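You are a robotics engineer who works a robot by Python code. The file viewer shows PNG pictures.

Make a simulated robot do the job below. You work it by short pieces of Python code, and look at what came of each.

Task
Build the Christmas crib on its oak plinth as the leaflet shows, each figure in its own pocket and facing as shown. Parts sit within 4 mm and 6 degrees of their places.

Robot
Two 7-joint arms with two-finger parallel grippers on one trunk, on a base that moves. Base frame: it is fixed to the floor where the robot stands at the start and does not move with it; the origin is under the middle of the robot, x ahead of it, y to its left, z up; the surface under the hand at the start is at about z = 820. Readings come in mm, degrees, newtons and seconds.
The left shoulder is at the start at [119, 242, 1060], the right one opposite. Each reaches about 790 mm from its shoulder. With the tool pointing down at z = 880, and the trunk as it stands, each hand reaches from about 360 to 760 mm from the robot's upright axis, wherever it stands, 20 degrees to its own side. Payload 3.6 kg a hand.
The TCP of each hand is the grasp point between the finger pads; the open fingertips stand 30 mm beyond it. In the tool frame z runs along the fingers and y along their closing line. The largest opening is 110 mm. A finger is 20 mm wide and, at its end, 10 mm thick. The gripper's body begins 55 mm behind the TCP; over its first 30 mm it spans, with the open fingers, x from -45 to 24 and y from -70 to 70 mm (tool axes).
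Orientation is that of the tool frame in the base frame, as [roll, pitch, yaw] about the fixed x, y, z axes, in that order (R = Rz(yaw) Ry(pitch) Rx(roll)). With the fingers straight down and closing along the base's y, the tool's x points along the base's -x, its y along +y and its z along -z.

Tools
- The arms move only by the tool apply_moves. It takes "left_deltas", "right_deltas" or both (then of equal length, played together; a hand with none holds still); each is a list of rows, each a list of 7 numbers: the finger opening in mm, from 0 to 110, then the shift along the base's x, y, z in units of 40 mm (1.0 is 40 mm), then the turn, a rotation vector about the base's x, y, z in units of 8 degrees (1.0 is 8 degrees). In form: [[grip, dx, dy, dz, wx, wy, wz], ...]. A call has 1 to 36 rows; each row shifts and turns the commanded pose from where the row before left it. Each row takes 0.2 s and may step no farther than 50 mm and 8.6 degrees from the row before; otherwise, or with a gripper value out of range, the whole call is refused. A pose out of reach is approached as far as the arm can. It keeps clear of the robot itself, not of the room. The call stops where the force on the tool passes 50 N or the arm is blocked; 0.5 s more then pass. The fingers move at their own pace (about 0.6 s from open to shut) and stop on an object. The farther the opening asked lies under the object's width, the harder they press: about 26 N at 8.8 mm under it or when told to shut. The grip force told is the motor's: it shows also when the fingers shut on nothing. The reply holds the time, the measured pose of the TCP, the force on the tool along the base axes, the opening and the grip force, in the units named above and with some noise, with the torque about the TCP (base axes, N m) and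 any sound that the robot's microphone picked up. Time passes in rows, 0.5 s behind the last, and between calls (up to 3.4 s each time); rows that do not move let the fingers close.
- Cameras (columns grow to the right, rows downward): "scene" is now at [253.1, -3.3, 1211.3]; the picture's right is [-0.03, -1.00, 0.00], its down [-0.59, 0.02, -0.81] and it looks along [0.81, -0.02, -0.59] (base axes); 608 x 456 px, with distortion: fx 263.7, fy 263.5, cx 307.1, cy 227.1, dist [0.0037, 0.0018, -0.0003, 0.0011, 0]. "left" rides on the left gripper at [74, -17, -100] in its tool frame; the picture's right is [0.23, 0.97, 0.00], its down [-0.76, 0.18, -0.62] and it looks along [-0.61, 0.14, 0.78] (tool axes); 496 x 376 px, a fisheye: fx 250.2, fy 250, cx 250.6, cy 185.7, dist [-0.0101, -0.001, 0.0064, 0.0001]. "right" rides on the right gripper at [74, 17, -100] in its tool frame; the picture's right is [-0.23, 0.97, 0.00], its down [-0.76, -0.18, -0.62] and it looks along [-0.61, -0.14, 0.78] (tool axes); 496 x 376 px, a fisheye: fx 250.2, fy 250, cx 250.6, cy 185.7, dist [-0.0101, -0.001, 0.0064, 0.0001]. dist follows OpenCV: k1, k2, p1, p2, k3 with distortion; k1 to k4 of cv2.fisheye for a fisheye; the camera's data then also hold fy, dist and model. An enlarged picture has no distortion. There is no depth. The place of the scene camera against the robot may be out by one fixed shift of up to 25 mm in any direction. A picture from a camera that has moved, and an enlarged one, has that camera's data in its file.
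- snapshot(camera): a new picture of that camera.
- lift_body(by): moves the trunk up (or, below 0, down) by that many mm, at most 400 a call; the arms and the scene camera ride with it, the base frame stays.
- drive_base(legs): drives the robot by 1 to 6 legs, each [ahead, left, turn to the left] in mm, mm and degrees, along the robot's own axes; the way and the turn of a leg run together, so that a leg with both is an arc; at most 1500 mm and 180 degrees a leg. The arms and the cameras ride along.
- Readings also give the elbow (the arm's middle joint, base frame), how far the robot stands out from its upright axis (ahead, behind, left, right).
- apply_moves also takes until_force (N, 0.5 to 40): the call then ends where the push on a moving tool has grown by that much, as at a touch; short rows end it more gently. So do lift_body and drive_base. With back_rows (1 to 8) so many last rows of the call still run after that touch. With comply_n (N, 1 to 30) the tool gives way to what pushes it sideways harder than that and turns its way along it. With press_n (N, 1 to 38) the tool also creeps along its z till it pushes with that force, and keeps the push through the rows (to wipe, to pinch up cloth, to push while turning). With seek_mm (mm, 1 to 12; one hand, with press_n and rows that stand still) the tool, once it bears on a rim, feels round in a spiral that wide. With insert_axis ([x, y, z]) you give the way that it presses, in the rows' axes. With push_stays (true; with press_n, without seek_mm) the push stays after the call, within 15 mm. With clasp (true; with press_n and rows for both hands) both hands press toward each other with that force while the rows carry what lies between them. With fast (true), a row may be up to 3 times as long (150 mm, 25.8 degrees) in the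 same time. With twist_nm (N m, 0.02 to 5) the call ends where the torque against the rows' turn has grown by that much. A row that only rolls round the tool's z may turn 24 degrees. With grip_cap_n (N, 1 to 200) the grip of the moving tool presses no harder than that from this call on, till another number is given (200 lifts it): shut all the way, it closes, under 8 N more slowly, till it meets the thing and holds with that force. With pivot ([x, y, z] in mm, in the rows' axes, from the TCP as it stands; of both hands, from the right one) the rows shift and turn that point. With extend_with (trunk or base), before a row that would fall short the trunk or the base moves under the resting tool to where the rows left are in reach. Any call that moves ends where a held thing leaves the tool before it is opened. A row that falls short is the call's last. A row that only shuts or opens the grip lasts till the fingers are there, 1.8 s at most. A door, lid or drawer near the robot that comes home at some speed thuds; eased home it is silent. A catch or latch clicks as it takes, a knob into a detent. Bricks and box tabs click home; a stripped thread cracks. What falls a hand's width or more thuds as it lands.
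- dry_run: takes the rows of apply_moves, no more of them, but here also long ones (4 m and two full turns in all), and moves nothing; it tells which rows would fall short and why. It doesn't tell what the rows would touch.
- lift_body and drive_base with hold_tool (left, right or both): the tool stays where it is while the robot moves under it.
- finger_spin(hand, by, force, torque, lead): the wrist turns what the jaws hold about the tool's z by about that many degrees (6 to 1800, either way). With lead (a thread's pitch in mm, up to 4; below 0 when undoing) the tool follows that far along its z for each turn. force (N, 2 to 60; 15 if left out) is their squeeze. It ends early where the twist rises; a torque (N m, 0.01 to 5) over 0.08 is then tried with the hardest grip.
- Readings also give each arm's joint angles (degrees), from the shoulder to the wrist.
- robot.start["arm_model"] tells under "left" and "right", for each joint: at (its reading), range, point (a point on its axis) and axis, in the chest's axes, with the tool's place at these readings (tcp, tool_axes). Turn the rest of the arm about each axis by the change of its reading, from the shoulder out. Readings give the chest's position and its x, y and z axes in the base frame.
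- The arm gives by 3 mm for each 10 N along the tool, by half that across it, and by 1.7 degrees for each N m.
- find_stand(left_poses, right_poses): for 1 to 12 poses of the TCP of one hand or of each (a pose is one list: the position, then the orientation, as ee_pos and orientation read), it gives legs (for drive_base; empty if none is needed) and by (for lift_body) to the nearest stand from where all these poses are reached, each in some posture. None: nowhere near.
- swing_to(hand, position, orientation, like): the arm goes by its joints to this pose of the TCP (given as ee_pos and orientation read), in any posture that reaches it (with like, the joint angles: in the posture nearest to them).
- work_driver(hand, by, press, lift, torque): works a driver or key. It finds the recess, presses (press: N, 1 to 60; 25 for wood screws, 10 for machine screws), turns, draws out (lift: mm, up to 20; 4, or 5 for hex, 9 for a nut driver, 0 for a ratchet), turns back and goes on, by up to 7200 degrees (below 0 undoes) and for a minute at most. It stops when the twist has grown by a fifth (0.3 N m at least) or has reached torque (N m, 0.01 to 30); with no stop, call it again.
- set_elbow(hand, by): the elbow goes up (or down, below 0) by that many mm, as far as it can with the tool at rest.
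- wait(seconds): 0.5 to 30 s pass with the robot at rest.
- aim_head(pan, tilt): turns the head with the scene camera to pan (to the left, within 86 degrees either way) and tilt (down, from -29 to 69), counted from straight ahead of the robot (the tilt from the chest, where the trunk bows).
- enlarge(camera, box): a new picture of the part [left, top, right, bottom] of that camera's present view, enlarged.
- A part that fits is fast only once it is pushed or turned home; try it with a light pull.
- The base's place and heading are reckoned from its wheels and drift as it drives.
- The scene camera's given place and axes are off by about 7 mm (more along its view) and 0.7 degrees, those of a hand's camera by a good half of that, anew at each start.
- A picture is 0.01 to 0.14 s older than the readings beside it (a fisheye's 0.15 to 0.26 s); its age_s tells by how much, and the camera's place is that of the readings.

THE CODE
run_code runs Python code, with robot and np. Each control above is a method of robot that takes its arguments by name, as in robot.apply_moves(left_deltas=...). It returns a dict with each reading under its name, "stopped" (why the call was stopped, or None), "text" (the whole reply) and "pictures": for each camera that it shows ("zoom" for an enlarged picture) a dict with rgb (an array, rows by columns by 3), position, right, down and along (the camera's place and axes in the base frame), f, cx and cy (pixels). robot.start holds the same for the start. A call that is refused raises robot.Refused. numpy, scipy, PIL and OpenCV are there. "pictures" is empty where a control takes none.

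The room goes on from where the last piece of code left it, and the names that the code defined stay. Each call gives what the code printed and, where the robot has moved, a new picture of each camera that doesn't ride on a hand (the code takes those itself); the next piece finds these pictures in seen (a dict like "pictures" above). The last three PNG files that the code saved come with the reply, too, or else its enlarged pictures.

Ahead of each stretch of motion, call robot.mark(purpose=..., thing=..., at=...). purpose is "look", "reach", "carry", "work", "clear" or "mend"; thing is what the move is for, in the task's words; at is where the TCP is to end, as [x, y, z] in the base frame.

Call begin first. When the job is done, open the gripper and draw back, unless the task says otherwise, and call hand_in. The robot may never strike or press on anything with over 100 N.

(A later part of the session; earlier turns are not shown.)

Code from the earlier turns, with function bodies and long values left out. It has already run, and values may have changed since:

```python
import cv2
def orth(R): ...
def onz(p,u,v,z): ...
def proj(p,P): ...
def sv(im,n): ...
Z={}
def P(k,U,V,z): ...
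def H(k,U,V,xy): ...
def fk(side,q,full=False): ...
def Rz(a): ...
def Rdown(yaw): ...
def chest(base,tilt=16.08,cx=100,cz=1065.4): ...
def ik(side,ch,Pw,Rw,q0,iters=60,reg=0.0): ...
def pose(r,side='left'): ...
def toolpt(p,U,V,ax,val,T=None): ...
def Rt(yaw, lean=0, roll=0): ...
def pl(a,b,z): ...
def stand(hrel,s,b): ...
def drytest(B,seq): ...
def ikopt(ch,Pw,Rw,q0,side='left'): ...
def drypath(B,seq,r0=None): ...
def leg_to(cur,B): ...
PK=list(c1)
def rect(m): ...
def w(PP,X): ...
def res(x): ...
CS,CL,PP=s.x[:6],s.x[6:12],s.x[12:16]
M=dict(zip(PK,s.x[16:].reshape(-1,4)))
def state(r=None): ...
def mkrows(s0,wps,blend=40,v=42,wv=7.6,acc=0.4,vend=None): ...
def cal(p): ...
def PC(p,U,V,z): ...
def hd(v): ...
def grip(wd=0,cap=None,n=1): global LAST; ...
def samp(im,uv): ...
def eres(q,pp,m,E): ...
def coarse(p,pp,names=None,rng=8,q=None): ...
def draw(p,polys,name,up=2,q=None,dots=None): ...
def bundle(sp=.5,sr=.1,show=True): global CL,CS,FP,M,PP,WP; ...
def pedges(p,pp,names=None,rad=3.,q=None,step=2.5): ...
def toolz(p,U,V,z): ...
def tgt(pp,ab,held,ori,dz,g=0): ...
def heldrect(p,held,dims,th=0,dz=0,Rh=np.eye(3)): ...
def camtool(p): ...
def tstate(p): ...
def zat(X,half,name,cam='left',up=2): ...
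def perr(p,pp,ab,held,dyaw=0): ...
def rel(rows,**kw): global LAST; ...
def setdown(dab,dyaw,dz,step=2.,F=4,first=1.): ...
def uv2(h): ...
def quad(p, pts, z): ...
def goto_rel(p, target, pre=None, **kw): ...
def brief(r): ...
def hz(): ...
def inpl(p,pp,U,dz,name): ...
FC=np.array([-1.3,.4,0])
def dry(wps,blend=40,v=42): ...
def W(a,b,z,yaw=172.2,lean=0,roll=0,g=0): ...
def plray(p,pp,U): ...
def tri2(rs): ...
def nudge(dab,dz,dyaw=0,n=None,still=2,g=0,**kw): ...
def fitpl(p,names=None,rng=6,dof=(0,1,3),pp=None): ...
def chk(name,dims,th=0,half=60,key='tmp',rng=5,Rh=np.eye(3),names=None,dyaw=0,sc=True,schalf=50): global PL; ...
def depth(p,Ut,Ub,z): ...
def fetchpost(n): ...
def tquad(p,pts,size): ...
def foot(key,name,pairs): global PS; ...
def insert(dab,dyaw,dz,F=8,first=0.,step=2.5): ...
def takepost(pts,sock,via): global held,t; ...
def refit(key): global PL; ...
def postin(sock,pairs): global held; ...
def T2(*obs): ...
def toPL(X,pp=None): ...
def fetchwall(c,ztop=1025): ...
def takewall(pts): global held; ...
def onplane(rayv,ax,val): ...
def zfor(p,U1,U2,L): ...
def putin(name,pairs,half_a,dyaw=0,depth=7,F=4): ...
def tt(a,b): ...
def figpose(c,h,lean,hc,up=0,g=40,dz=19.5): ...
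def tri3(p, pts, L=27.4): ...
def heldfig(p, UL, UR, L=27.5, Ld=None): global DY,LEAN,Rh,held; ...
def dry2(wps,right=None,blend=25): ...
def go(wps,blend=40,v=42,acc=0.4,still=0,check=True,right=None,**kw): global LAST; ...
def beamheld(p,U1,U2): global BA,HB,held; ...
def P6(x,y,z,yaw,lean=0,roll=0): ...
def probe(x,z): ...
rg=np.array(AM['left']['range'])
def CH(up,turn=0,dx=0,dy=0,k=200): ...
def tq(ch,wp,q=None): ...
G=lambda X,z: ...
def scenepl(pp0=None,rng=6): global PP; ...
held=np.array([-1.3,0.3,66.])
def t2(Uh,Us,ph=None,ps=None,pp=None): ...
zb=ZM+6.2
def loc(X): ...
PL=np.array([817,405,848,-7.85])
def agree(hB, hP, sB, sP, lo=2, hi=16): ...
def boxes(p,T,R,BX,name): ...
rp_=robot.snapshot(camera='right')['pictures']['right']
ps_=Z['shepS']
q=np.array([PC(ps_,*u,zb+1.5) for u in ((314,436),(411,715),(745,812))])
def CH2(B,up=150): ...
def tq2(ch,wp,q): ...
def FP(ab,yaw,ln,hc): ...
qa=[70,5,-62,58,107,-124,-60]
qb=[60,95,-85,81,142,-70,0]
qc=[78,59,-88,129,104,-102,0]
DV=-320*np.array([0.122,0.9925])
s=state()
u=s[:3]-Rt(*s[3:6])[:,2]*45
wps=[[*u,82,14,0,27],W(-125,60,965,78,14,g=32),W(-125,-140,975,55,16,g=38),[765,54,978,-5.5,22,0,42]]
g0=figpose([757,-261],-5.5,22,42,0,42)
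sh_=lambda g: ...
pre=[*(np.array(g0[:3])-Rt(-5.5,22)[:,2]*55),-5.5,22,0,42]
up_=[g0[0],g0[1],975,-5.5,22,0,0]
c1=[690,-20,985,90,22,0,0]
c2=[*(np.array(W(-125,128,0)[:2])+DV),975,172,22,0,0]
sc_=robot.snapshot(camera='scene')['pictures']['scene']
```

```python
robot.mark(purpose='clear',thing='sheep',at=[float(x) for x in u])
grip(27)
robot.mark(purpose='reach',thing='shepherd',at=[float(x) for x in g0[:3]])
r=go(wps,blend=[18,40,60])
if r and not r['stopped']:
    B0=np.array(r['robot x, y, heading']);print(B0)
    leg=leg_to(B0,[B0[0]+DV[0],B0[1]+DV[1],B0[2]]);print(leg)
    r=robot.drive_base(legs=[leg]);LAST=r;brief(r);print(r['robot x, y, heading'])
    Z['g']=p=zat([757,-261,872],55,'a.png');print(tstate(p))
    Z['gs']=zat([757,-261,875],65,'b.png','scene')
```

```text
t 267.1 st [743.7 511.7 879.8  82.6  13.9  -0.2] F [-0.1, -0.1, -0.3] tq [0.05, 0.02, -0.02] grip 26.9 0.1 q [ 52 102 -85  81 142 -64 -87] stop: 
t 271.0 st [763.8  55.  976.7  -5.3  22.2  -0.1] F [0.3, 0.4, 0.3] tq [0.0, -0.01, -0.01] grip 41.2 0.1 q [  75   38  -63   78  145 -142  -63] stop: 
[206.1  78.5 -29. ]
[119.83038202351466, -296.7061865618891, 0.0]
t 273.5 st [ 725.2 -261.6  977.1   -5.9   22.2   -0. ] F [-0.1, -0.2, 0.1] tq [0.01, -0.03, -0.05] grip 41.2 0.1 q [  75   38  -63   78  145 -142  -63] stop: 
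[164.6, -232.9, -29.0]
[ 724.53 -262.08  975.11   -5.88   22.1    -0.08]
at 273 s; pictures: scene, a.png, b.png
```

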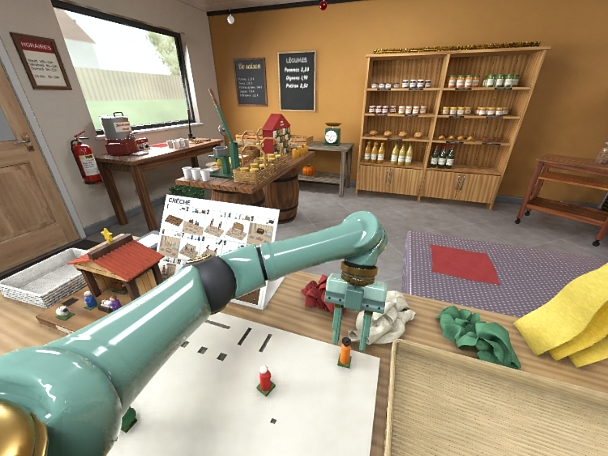

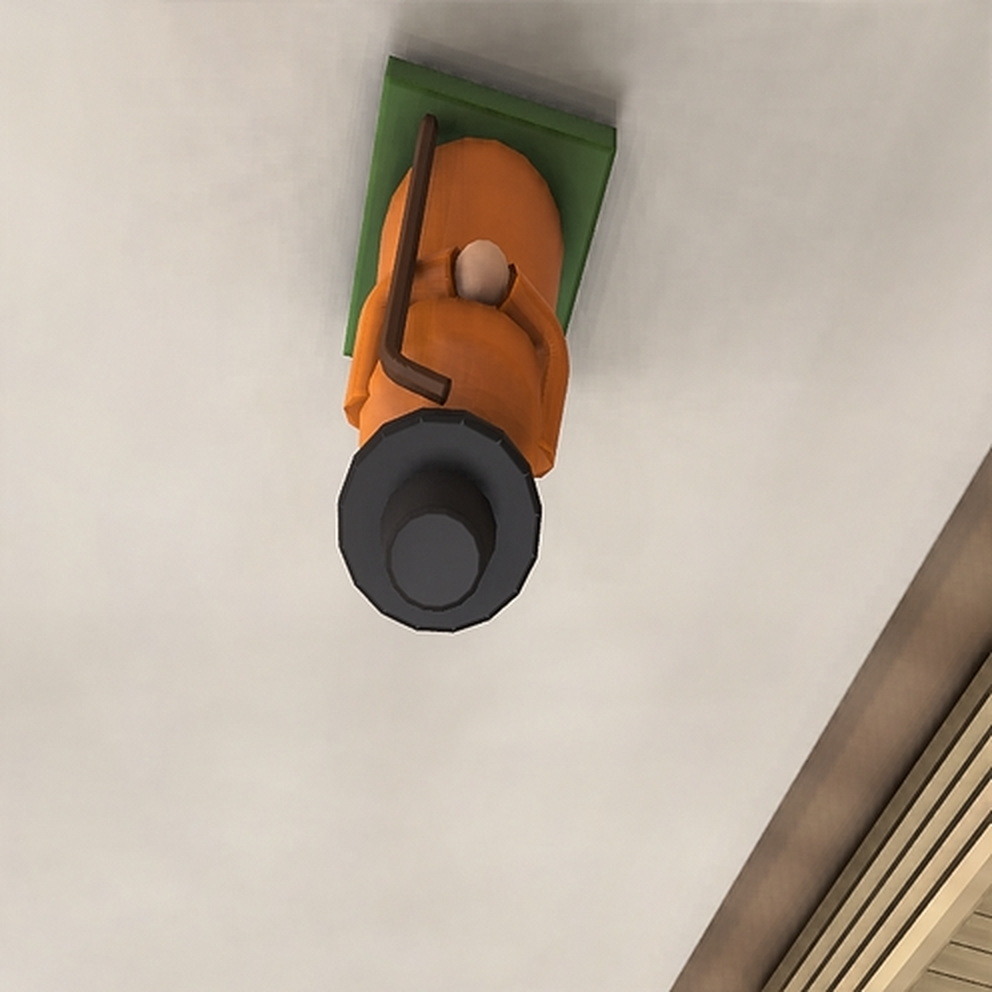

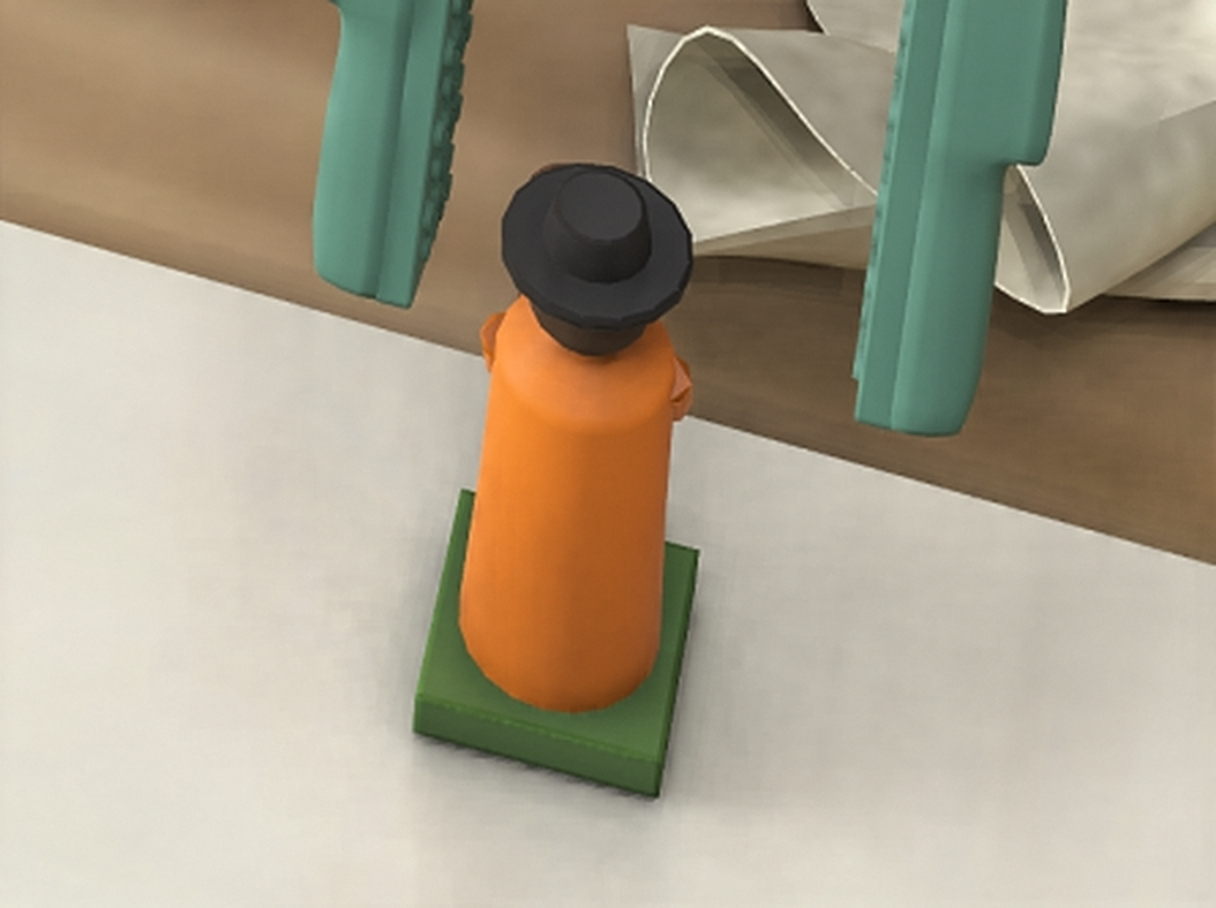

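```python
c,h=tri3(p,[(386,80),(614,152),(344,355)],27.5)
for U,z in (((439,520),906),((433,561),913)): print(PC(p,*U,z))
print('brim',np.linalg.norm(PC(p,338,515,906)-PC(p,542,520,906)))
Z['treeS']=zat([548,126,865],70,'a.png','scene')
tR=robot.snapshot(camera='left')['pictures']['left'];tR['cam']='left';print(proj(cal(tR),[548,126,850]))
Z['treeH']=zat([548,126,868],70,'b.png')
```

```text
z by size 843.0 centre [ 756.68 -258.27  843.24] yaw -5.9 -5.5
[ 757.83 -258.46  906.  ]
[ 757.58 -258.38  913.  ]
brim 20.527167798419335
[ 31.67 139.9 ]
at 273 s; pictures: a.png, b.png
```

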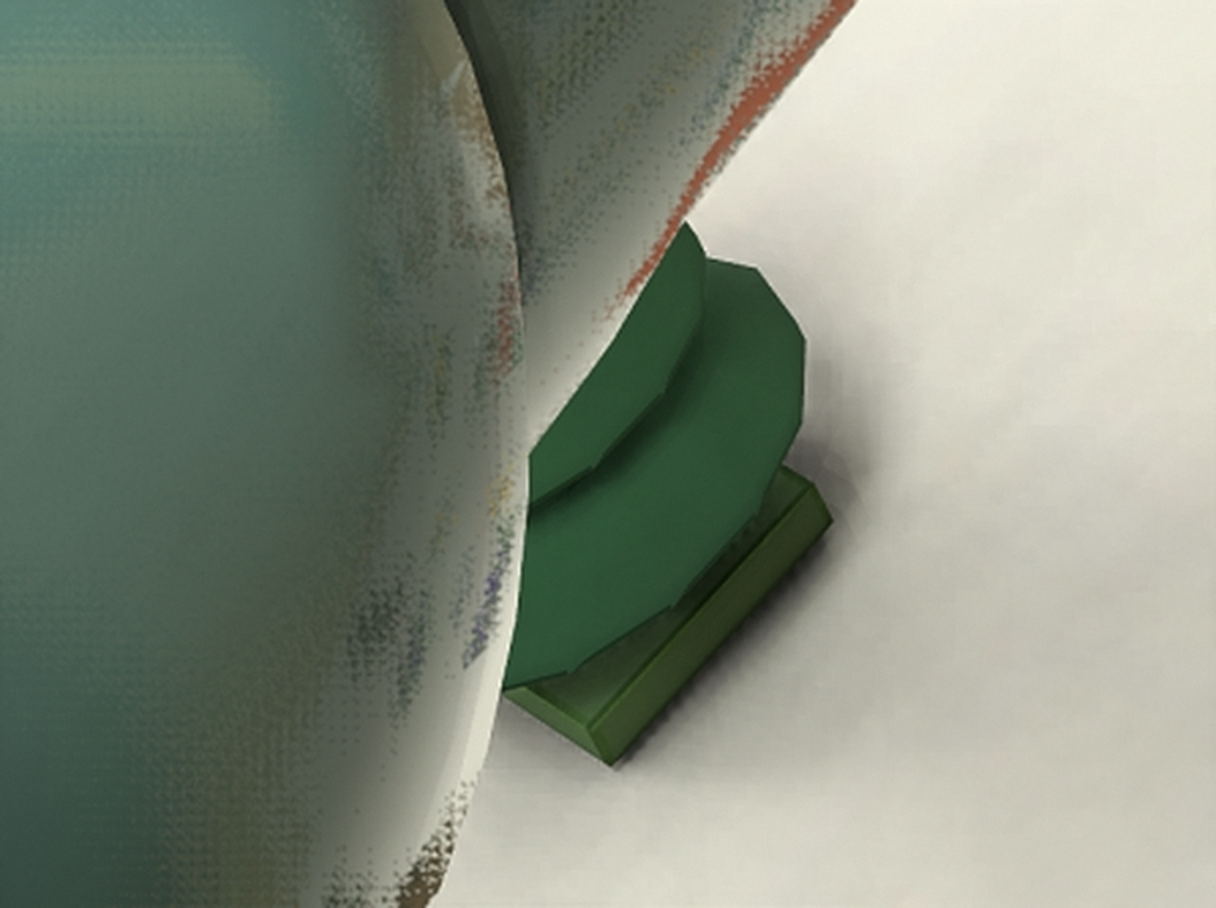

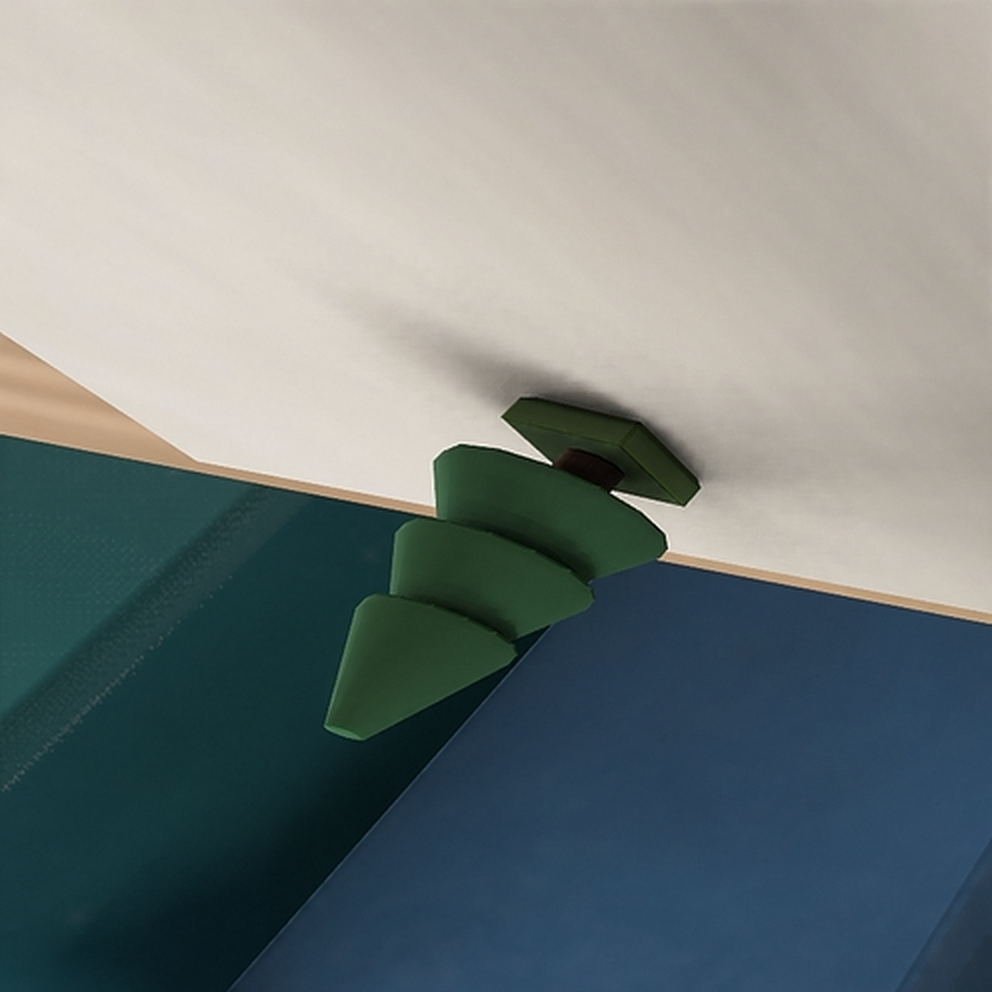

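```python
h=-5.7;g0=figpose([757.0,-258.3],h,22,39,0,36);pre=[*(np.array(g0[:3])-Rt(h,22)[:,2]*45),h,22,0,38]
r=goto_rel(p,g0,pre=pre,v=22,blend=22,still=2)
Z['g1']=p1=zat([757,-258,865],48,'a.png');print(tstate(p1),np.round(g0,1))
Z['gs']=zat([757,-258,875],65,'b.png','scene')
```

```text
t 275.5 st [ 765.9 -257.3  895.4   -5.8   22.3    0.1] F [-0.9, 1.1, -0.3] tq [0.01, 0.0, -0.05] grip 36.3 0.0 q [  67   29  -54   57  125 -138  -82] stop: 
[ 765.87 -257.    894.9    -5.87   22.34    0.08] [ 765.5 -258.7  892.9   -5.7   22.     0.    36. ]
at 276 s; pictures: scene, a.png, b.png
```

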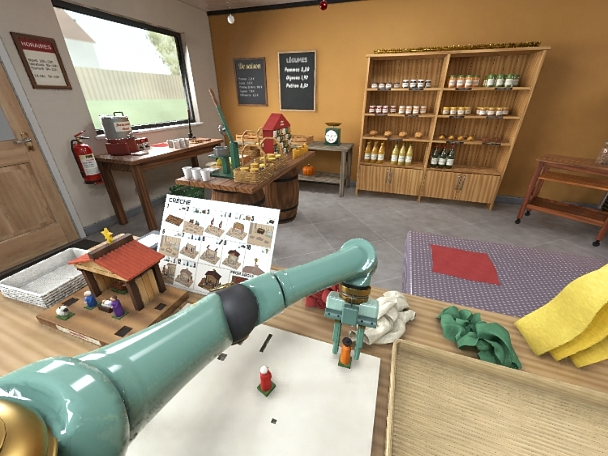

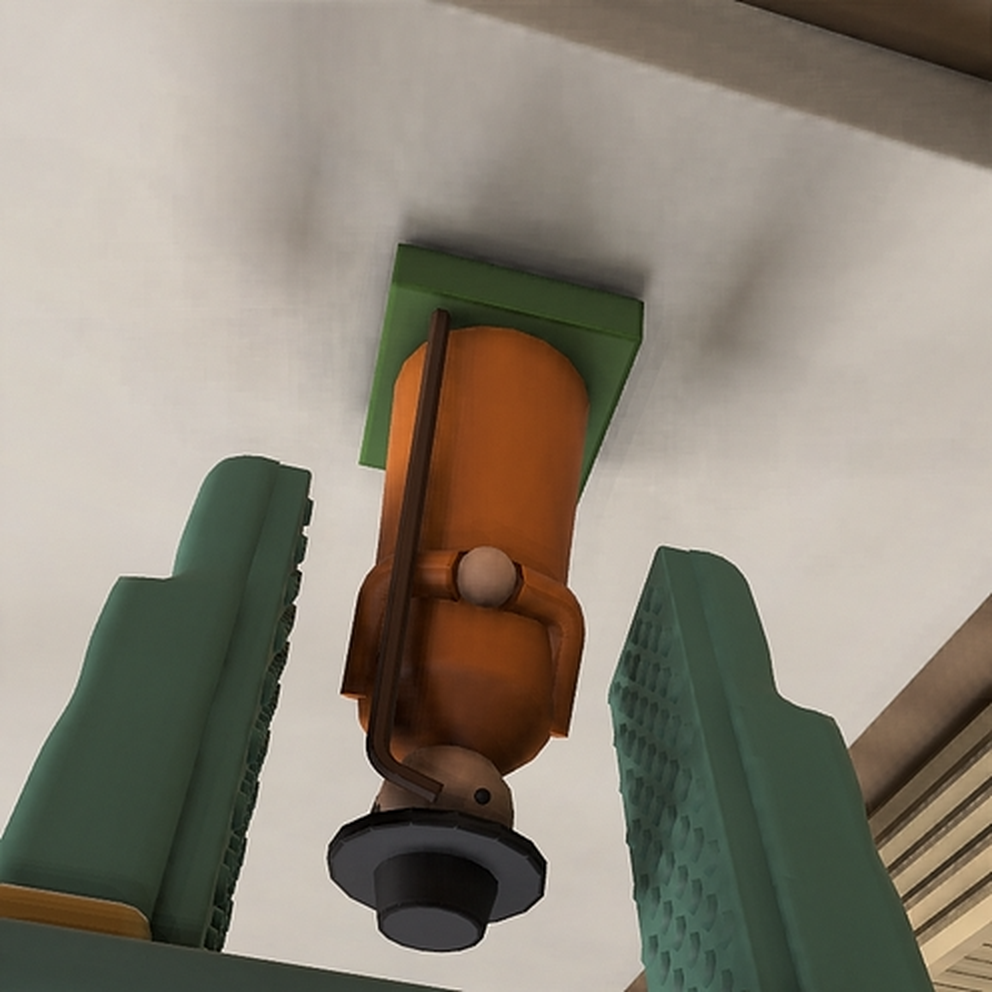

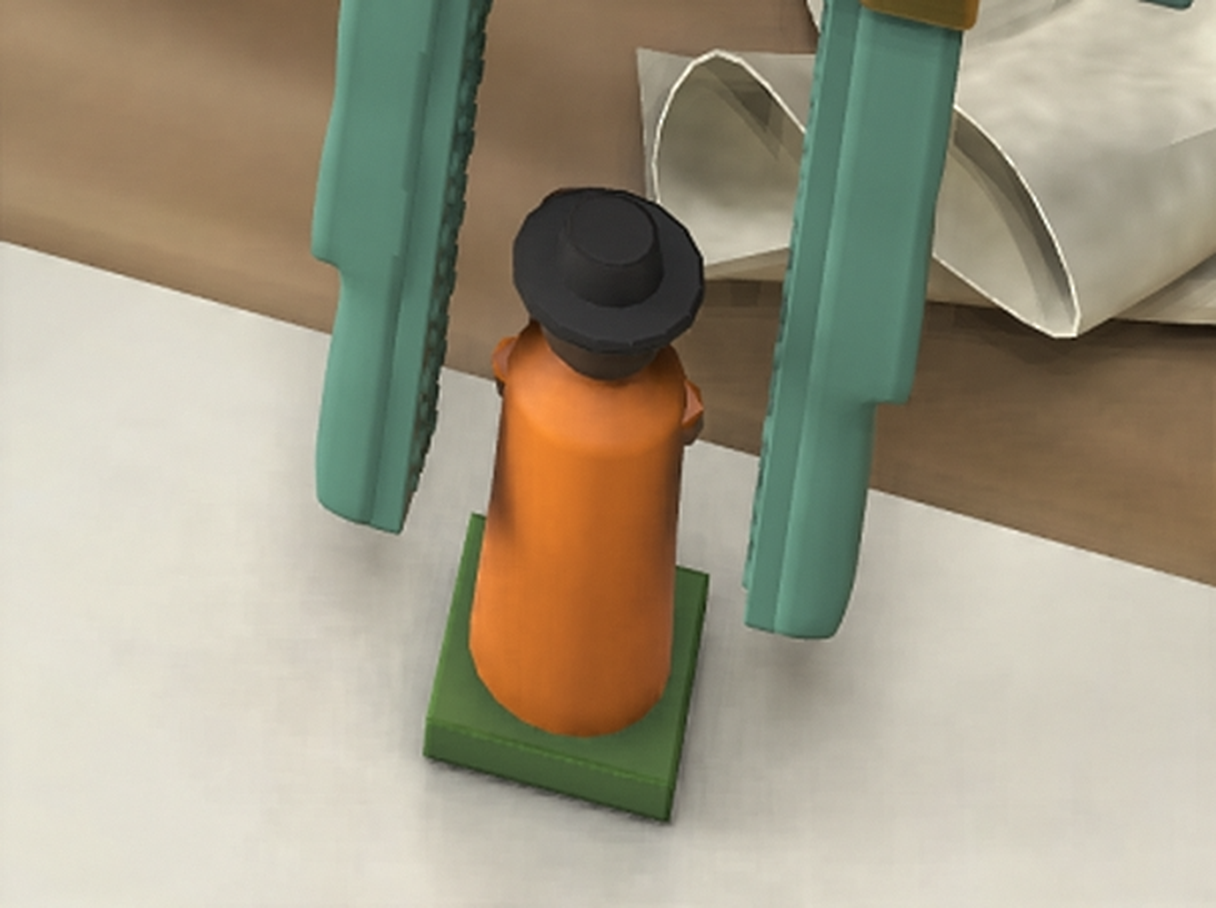

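```python
c,h=tri3(p1,[(393,279),(639,340),(359,464)],27.5)
T,R=p1['tool'];o=R.T@(np.r_[c[:2],c[2]+33]-T);print('body in tool',o)
if abs(o[1]-FC[1])>1.2:
    d=R[:,1]*(o[1]-FC[1]);rel([[36,d[0],d[1],0],[36,0,0,0]])
r=grip(0,15)
r=rel([[0,0,0,0]])
Z['g2']=p=zat([757,-258,860],42,'a.png');print(tstate(p))
Z['gs']=zat([757,-258,875],65,'b.png','scene')
```

```text
z by size 845.1 centre [ 757.51 -255.62  844.28] yaw -5.9 -6.4
body in tool [-1.13 -0.49 19.52]
t 276.9 st [ 765.6 -257.1  895.4   -5.7   22.2    0. ] F [-0.5, 0.4, 2.4] tq [-0.01, 0.08, -0.02] grip 20.6 15.6 q [  67   29  -54   57  125 -138  -82] stop: 
t 277.2 st [ 765.7 -257.2  895.4   -5.7   22.2    0. ] F [-0.7, 0.6, 1.4] tq [0.01, 0.04, 0.01] grip 20.5 15.4 q [  67   29  -54   57  125 -138  -82] stop: 
[ 765.68 -256.96  894.92   -5.83   22.25    0.14]
at 277 s; pictures: scene, a.png, b.png
```

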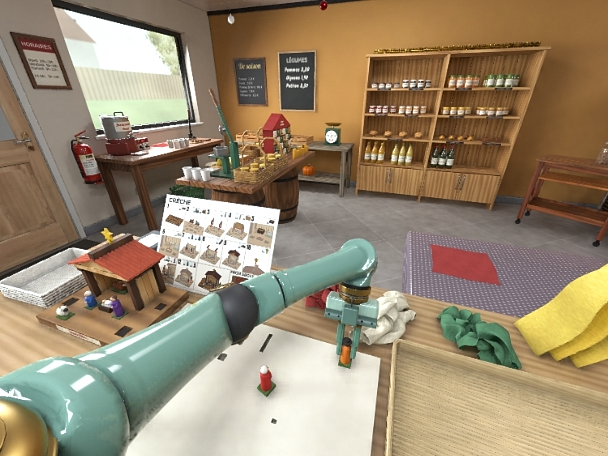

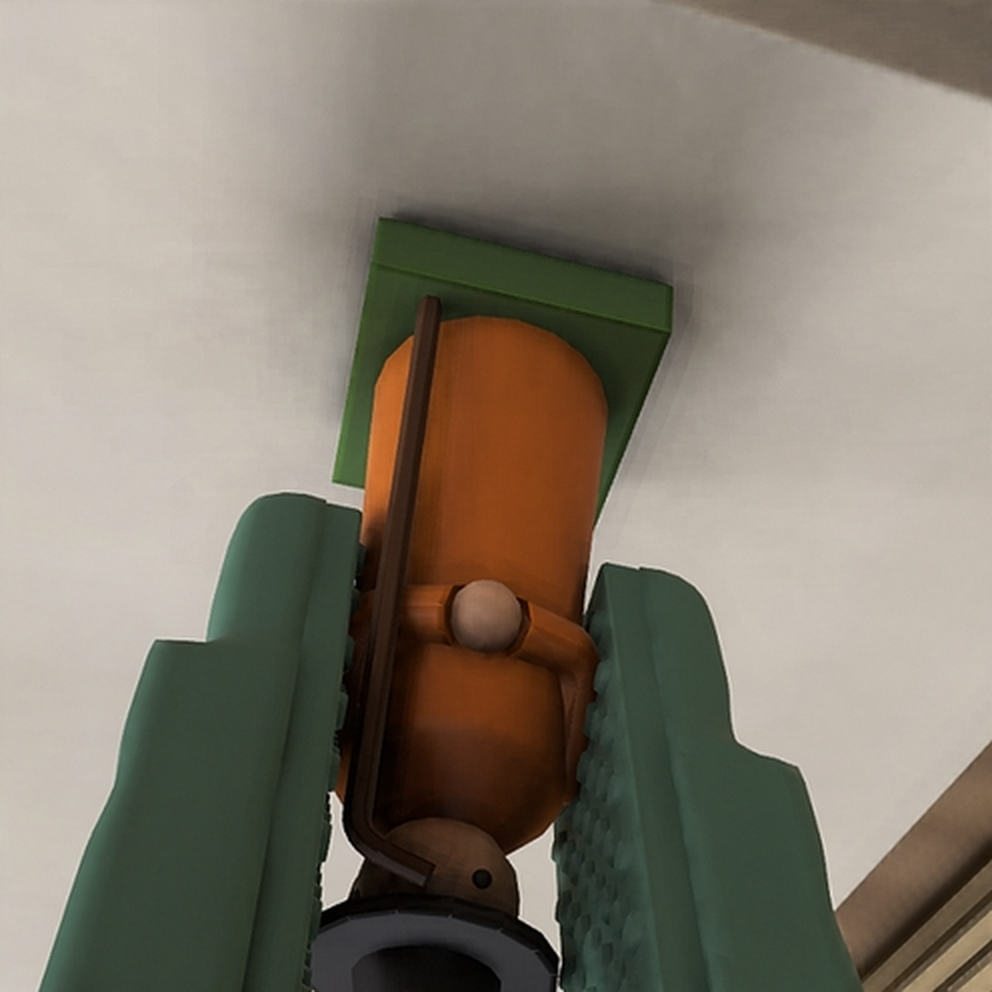

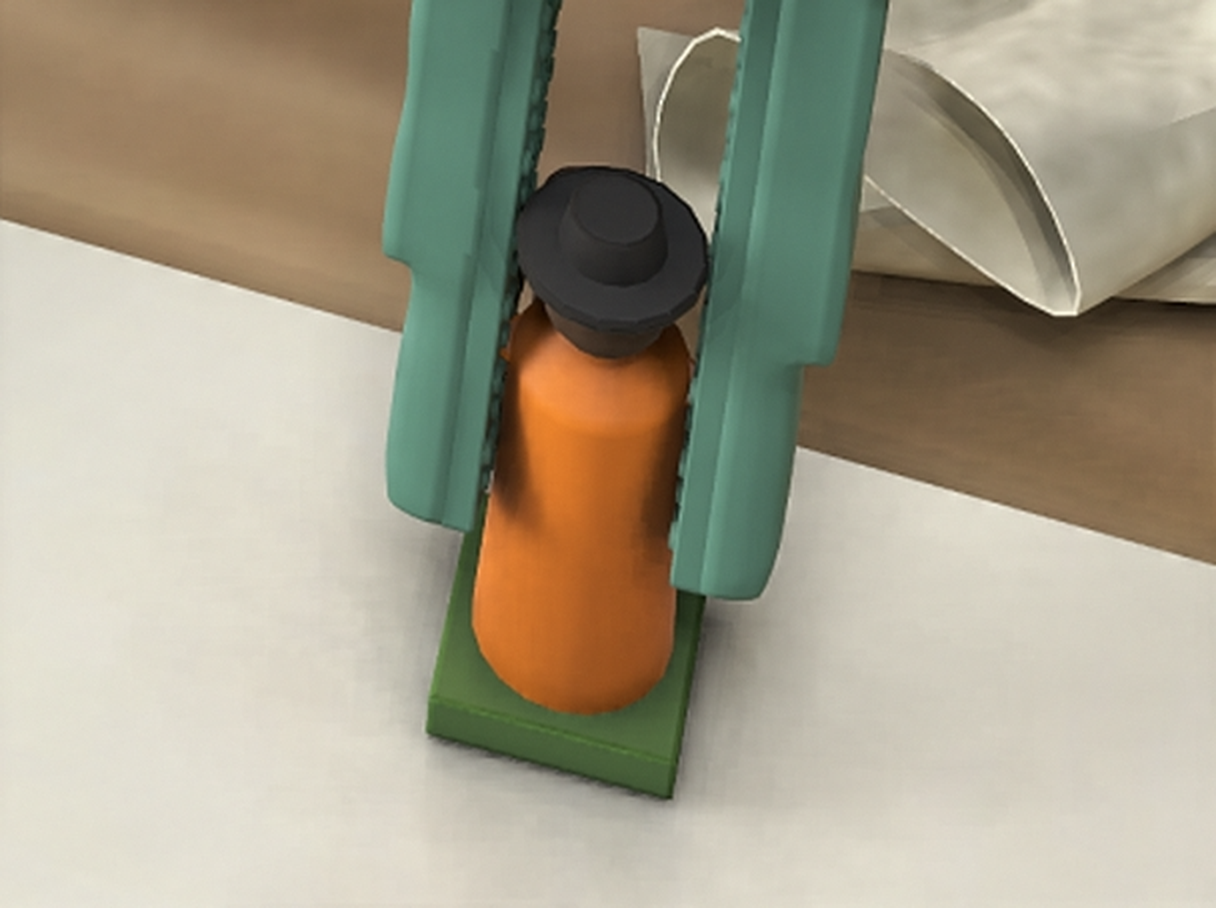

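```python
heldfig(p,(380,217),(672,287),27.5)
s=state();B1=np.array(LAST['robot x, y, heading']);DB=B0[:2]-B1[:2]
c2=[*(np.array(W(-118,128,0)[:2])-DB),985,172.15+DY,LEAN,0,0]
wps=[[s[0]-3,s[1]+2,960,-3,LEAN,0,0],[735,-130,990,50,LEAN,0,0],[690,60,990,125,LEAN,0,0],c2]
e=tgt(PL,M['shep'],held,(172.15+DY,LEAN,0.1),9);print(np.round(e,1),toPL(e[:3]))
robot.mark(purpose='carry',thing='shepherd',at=[float(e[0]),float(e[1]),float(e[2]-13)])
r=go(wps,blend=[35,60,60])
if r and not r['stopped']:
    print(r['left_elbow'])
    r=robot.drive_base(legs=[leg_to(B1,B0)]);LAST=r;brief(r);print(r['robot x, y, heading'])
    pw=Z['hw']=zat(w(PL,[-50,60,0]),130,None);pp,E,e_=fitpl(pw,rng=12,dof=(0,1,2,3),pp=PL);print(pp,len(E),e_)
    draw(pw,[(w(pp,rect(M[n])),(0,255,255)) for n in PK],'a.png',dots=E)
    PS=scenepl(rng=12)
    draw(Z['sw'],[(w(PS,rect(M[n])),(0,255,255)) for n in PK],'b.png',dots=Z['swE'])
```

```text
z 838.9 held [14.41 -0.1  54.67] lean 22.25 yaw offset -0.24
[781.9 542.9 912.  171.9  22.2   0.1   0. ] [-51.9  128.89  65.05]
t 283.7 st [676.3 239.5 983.8 171.7  21.8  -0.4] F [-0.5, 0.0, 0.2] tq [-0.03, 0.02, 0.03] grip 20.5 15.5 q [ 44 128 -83 107 129 -30  -5] stop: 
[386.0, 223.2, 1345.0]
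t 286.6 st [718.3 538.5 983.6 171.8  21.9   0.1] F [-0.5, 0.4, -0.6] tq [0.03, -0.01, 0.02] grip 20.5 15.4 q [ 45 128 -83 107 129 -31  -6] stop: 
[208.9, 66.7, -29.2]
[814.69 405.19 849.67  -7.75] 102 0.2347473041129327
scene wide [812.5  401.06 849.62  -7.92] 188 0.16
at 287 s; pictures: scene, a.png, b.png
```

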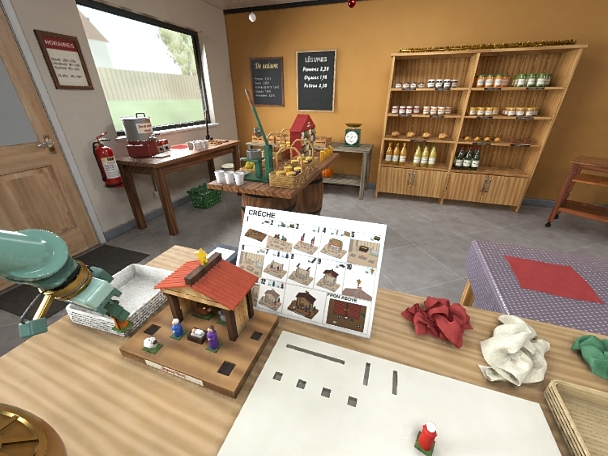

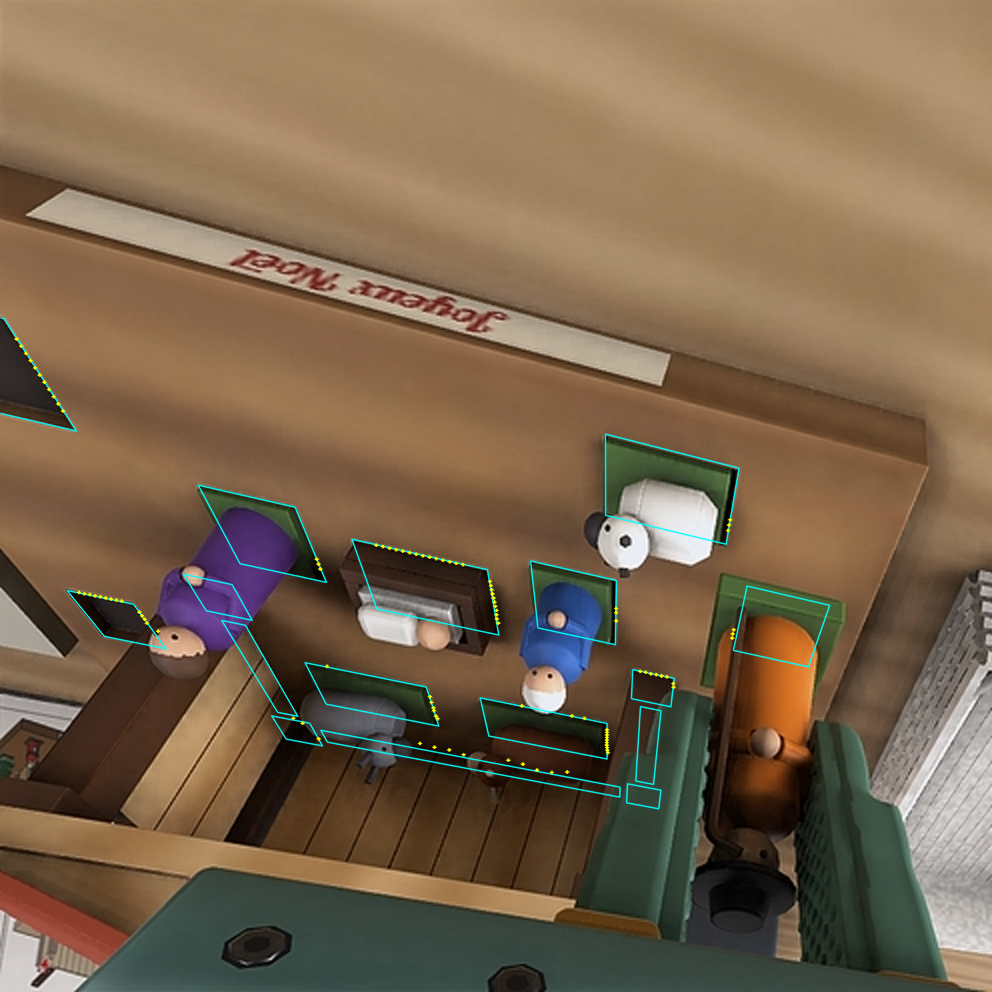

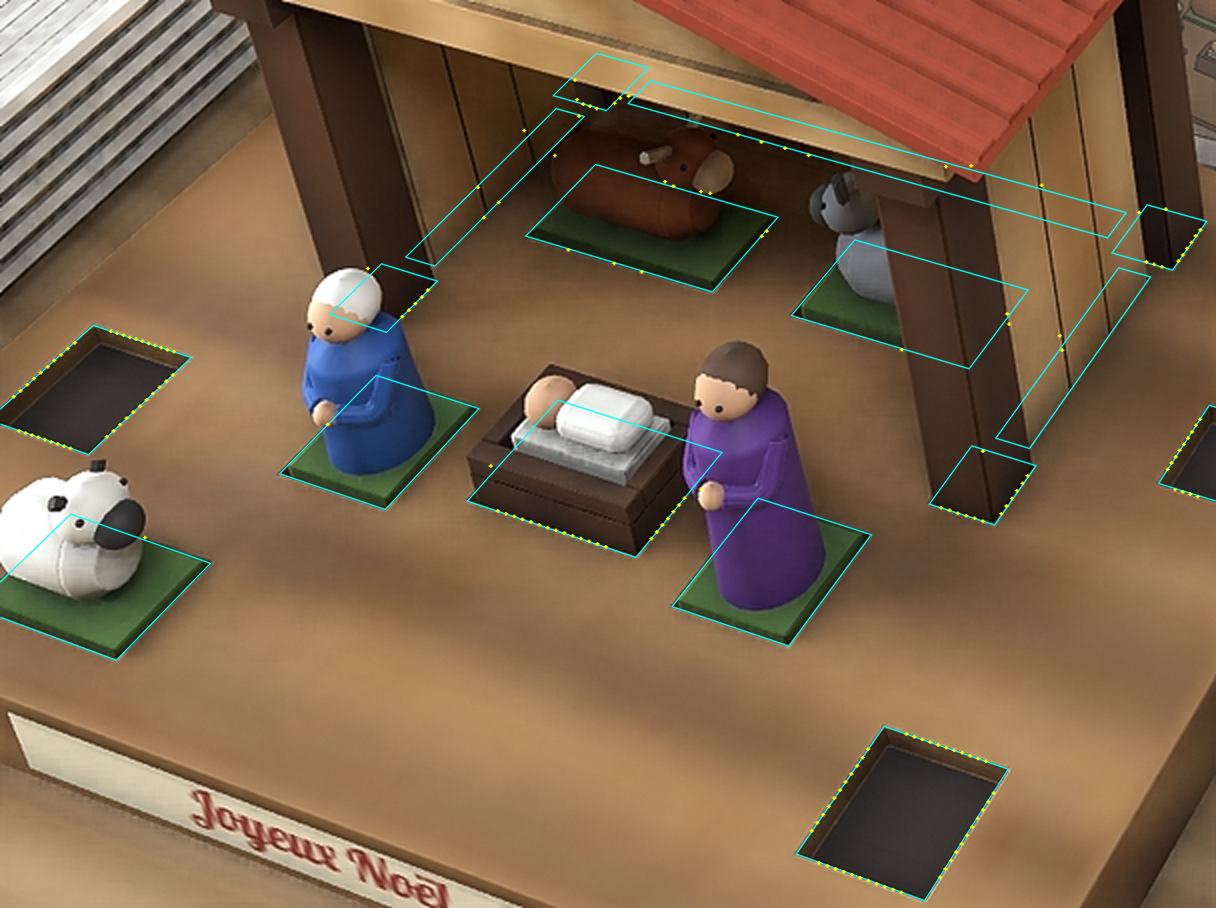

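```python
PL=pp.copy()
def boxpts(x0,x1,y0,y1,z0,z1,d=3):
    g=[np.linspace(a,b,max(2,int(abs(b-a)/d)+1)) for a,b in ((x0,x1),(y0,y1),(z0,z1))];X=np.stack(np.meshgrid(*g,indexing='ij'),-1);m=np.ones(X.shape[:3],bool);m[1:-1,1:-1,1:-1]=False;return X[m]
def handpts(op):
    L=[boxpts(-24,24,-56,56,-55,-99),boxpts(-46,-23,-18,18,-60,-96),boxpts(60,100,-37,3,-85,-125),boxpts(-42,42,-42,42,-105,-190,4)]
    for sg in (1,-1): L+=[boxpts(-11,10,sg*op/2,sg*(op/2+10),30,5),boxpts(-11,10,sg*op/2,sg*(op/2+16),5,-55)]
    return np.vstack(L)
from scipy.spatial import cKDTree
roofp=np.array([[a,b,z+(111.5-abs(b))*.352] for a in np.arange(-19.5,100,2) for b in np.linspace(-112,112,113) for z in (118,126)])
crib=np.vstack([roofp,boxpts(-15,95,-99,99,108,120,2),boxpts(-17,97,-9,9,160,177,2),boxpts(36,44,-19,19,177,223,2)]+[boxpts(-14,93,sg*75,sg*93,98,109,2) for sg in (1,-1)]+[boxpts(-8,87,sg*76,sg*92,0,98,2) for sg in (1,-1)])
def figp(n,hh,r=13): a,b=M[n][:2];return boxpts(a-r,a+r,b-r,b+r,0,hh,2)
figs=np.vstack([figp('mary',56),figp('jos',68),boxpts(-96,-76,65,101,0,42,2)])
KT=cKDTree(crib);KF=cKDTree(figs)
def clear(wps,blend=30,s0=None,op=None,extra=None,K=None):
    rows,S=mkrows(state() if s0 is None else np.array(s0[:6]),wps,blend,8,wv=2,acc=1);out=[]
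    for s in S:
        P_=handpts(op or max(s[6],20))
        if extra is not None: P_=np.vstack([P_,extra])
        Q=((P_@Rt(*s[3:6]).T+s[:3])-PL[:3])@Rz(PL[3]);out.append([k.query(Q,distance_upper_bound=80)[0].min() for k in (K or (KT,KF))])
    out=np.array(out);print('min clearance',out.min(0).round(1),'at',out.argmin(0),'of',len(S),'end',out[-1].round(1))
e=tgt(PL,M['shep'],held,(172.2+DY,LEAN,0.1),9)
wps=[[e[0]-6,e[1]+1,e[2]+24,*e[3:]],e]
clear(wps+[[e[0],e[1],e[2]-13,*e[3:]]],20)
r=go(wps,blend=20,v=26,still=3)
if r: print(chk('shep',(27.5,27.5),0,45,key='h',Rh=Rh,schalf=50))
```

```text
min clearance [12.7 16.1] at [15 15] of 16 end [12.7 16.1]
t 289.1 st [780.6 540.9 914.6 172.1  22.2   0.1] F [0.4, -0.5, -0.4] tq [0.01, 0.0, -0.01] grip 20.5 15.5 q [ 42 111 -82  91 126 -29  -4] stop: 
wide [817.66 406.18 847.5   -7.81] 103 0.18
near [817.74 406.15 847.5   -7.81] 34 0.11
move [  2.98   1.05 -10.65] in plinth axes [  2.81   1.45 -10.65] tool yaw 172.04 plinth yaw -7.81
[  2.81   1.45 -10.65]
at 289 s; pictures: scene, a.png, b.png
```

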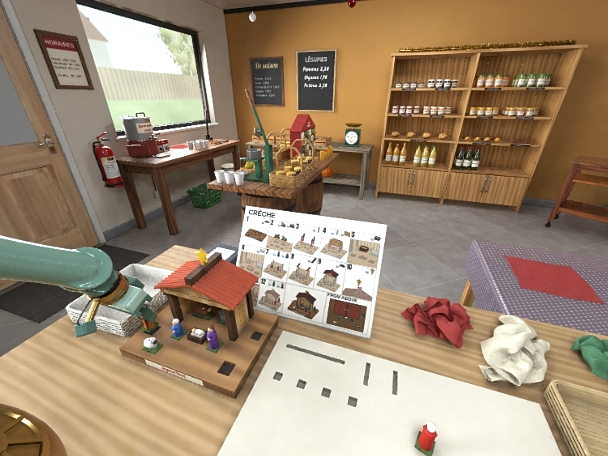

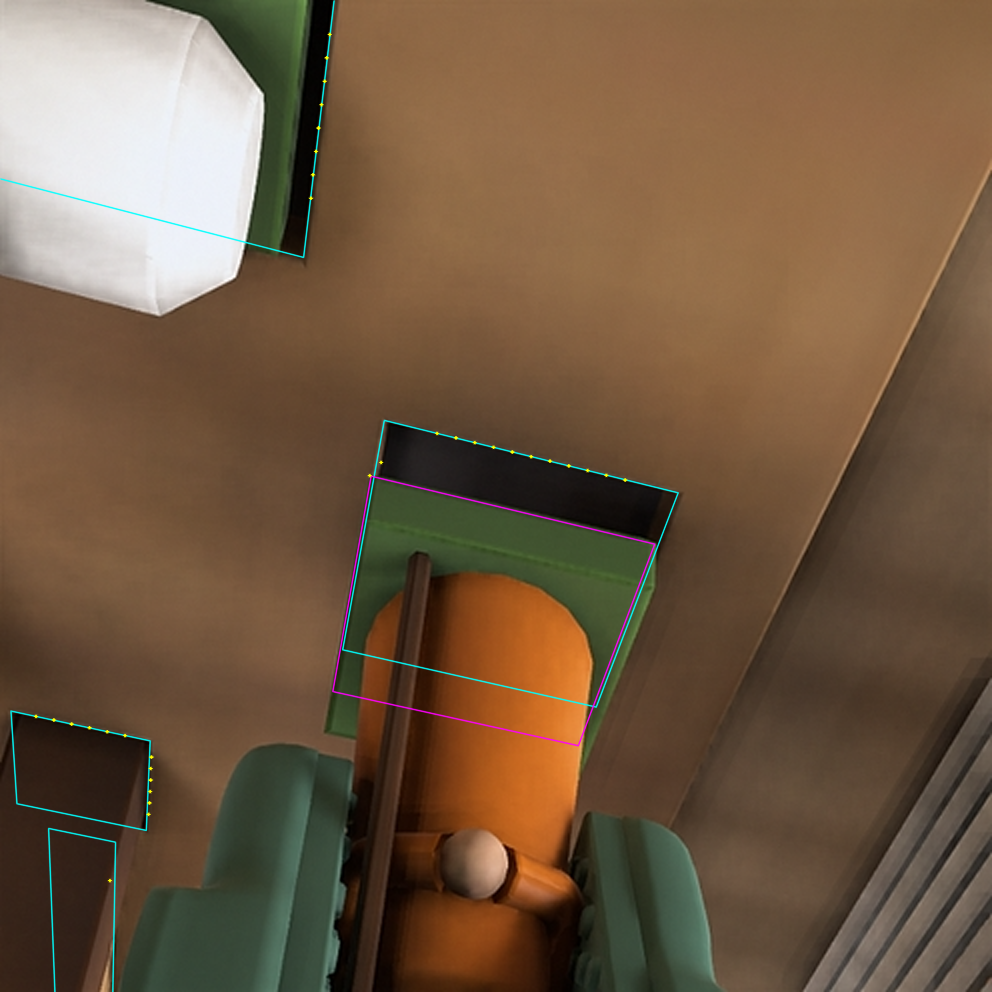

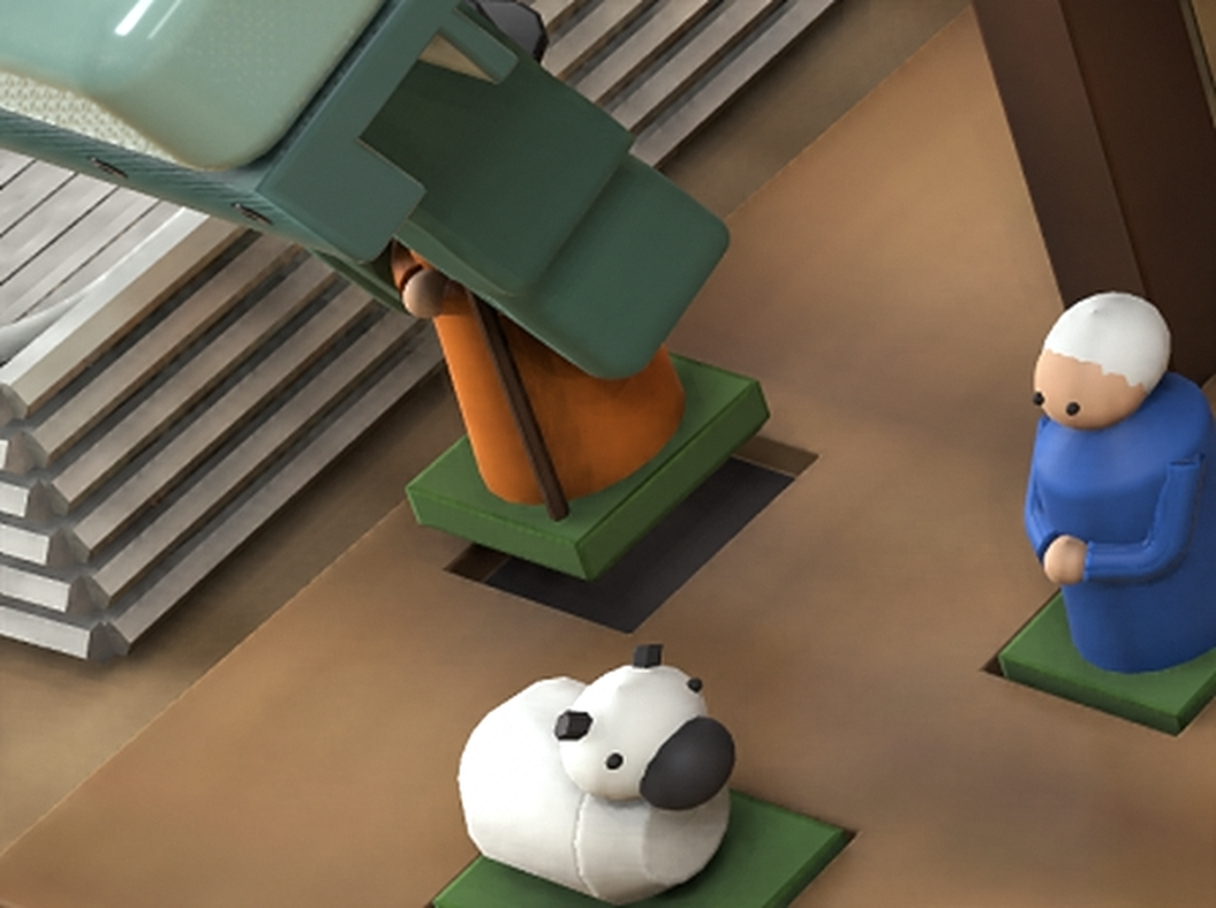

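```python
A_=13.75;PA=14.9
o,dz,miss=agree([((372,476),(-A_,-A_)),((655,543),(-A_,A_))],[((384,420),(-PA,-PA)),((679,493),(-PA,PA))],[((419,524),(-A_,A_)),((770,416),(A_,-A_)),((589,581),(-A_,-A_))],[((443,569),(-PA,PA)),((819,456),(PA,-PA)),((629,633),(-PA,-PA))])
print(o,dz)
if miss<1.2 and np.abs(o).max()<4.5:
    r=insert(-o,0.1,dz+8,F=4,first=dz-4.5,step=2)
    Z['h']=zat(w(PL,[*M['shep'][:2],0]),45,'a.png')
    Z['hs']=zat(w(PP,[*M['shep'][:2],10]),50,'b.png','scene')
```

```text
miss 0.27 dz 11.7 [-3.72 -1.57] [-3.46 -1.53] angles hand 0.3 -0.1 scene 0.1 -0.8
[-3.59 -1.55] 11.700000000000008
t 291.6 st [784.2 541.7 899.8 172.1  22.3   0.1] F [-1.1, 0.7, 1.2] tq [0.0, 0.01, 0.0] grip 20.5 15.2 q [ 42 109 -83  89 126 -27  -5] stop: stopped in row 9 (left hand): the force on the tool changed by as much as was asked; the commanded pose now li
sank 14.9
at 292 s; pictures: scene, a.png, b.png
```

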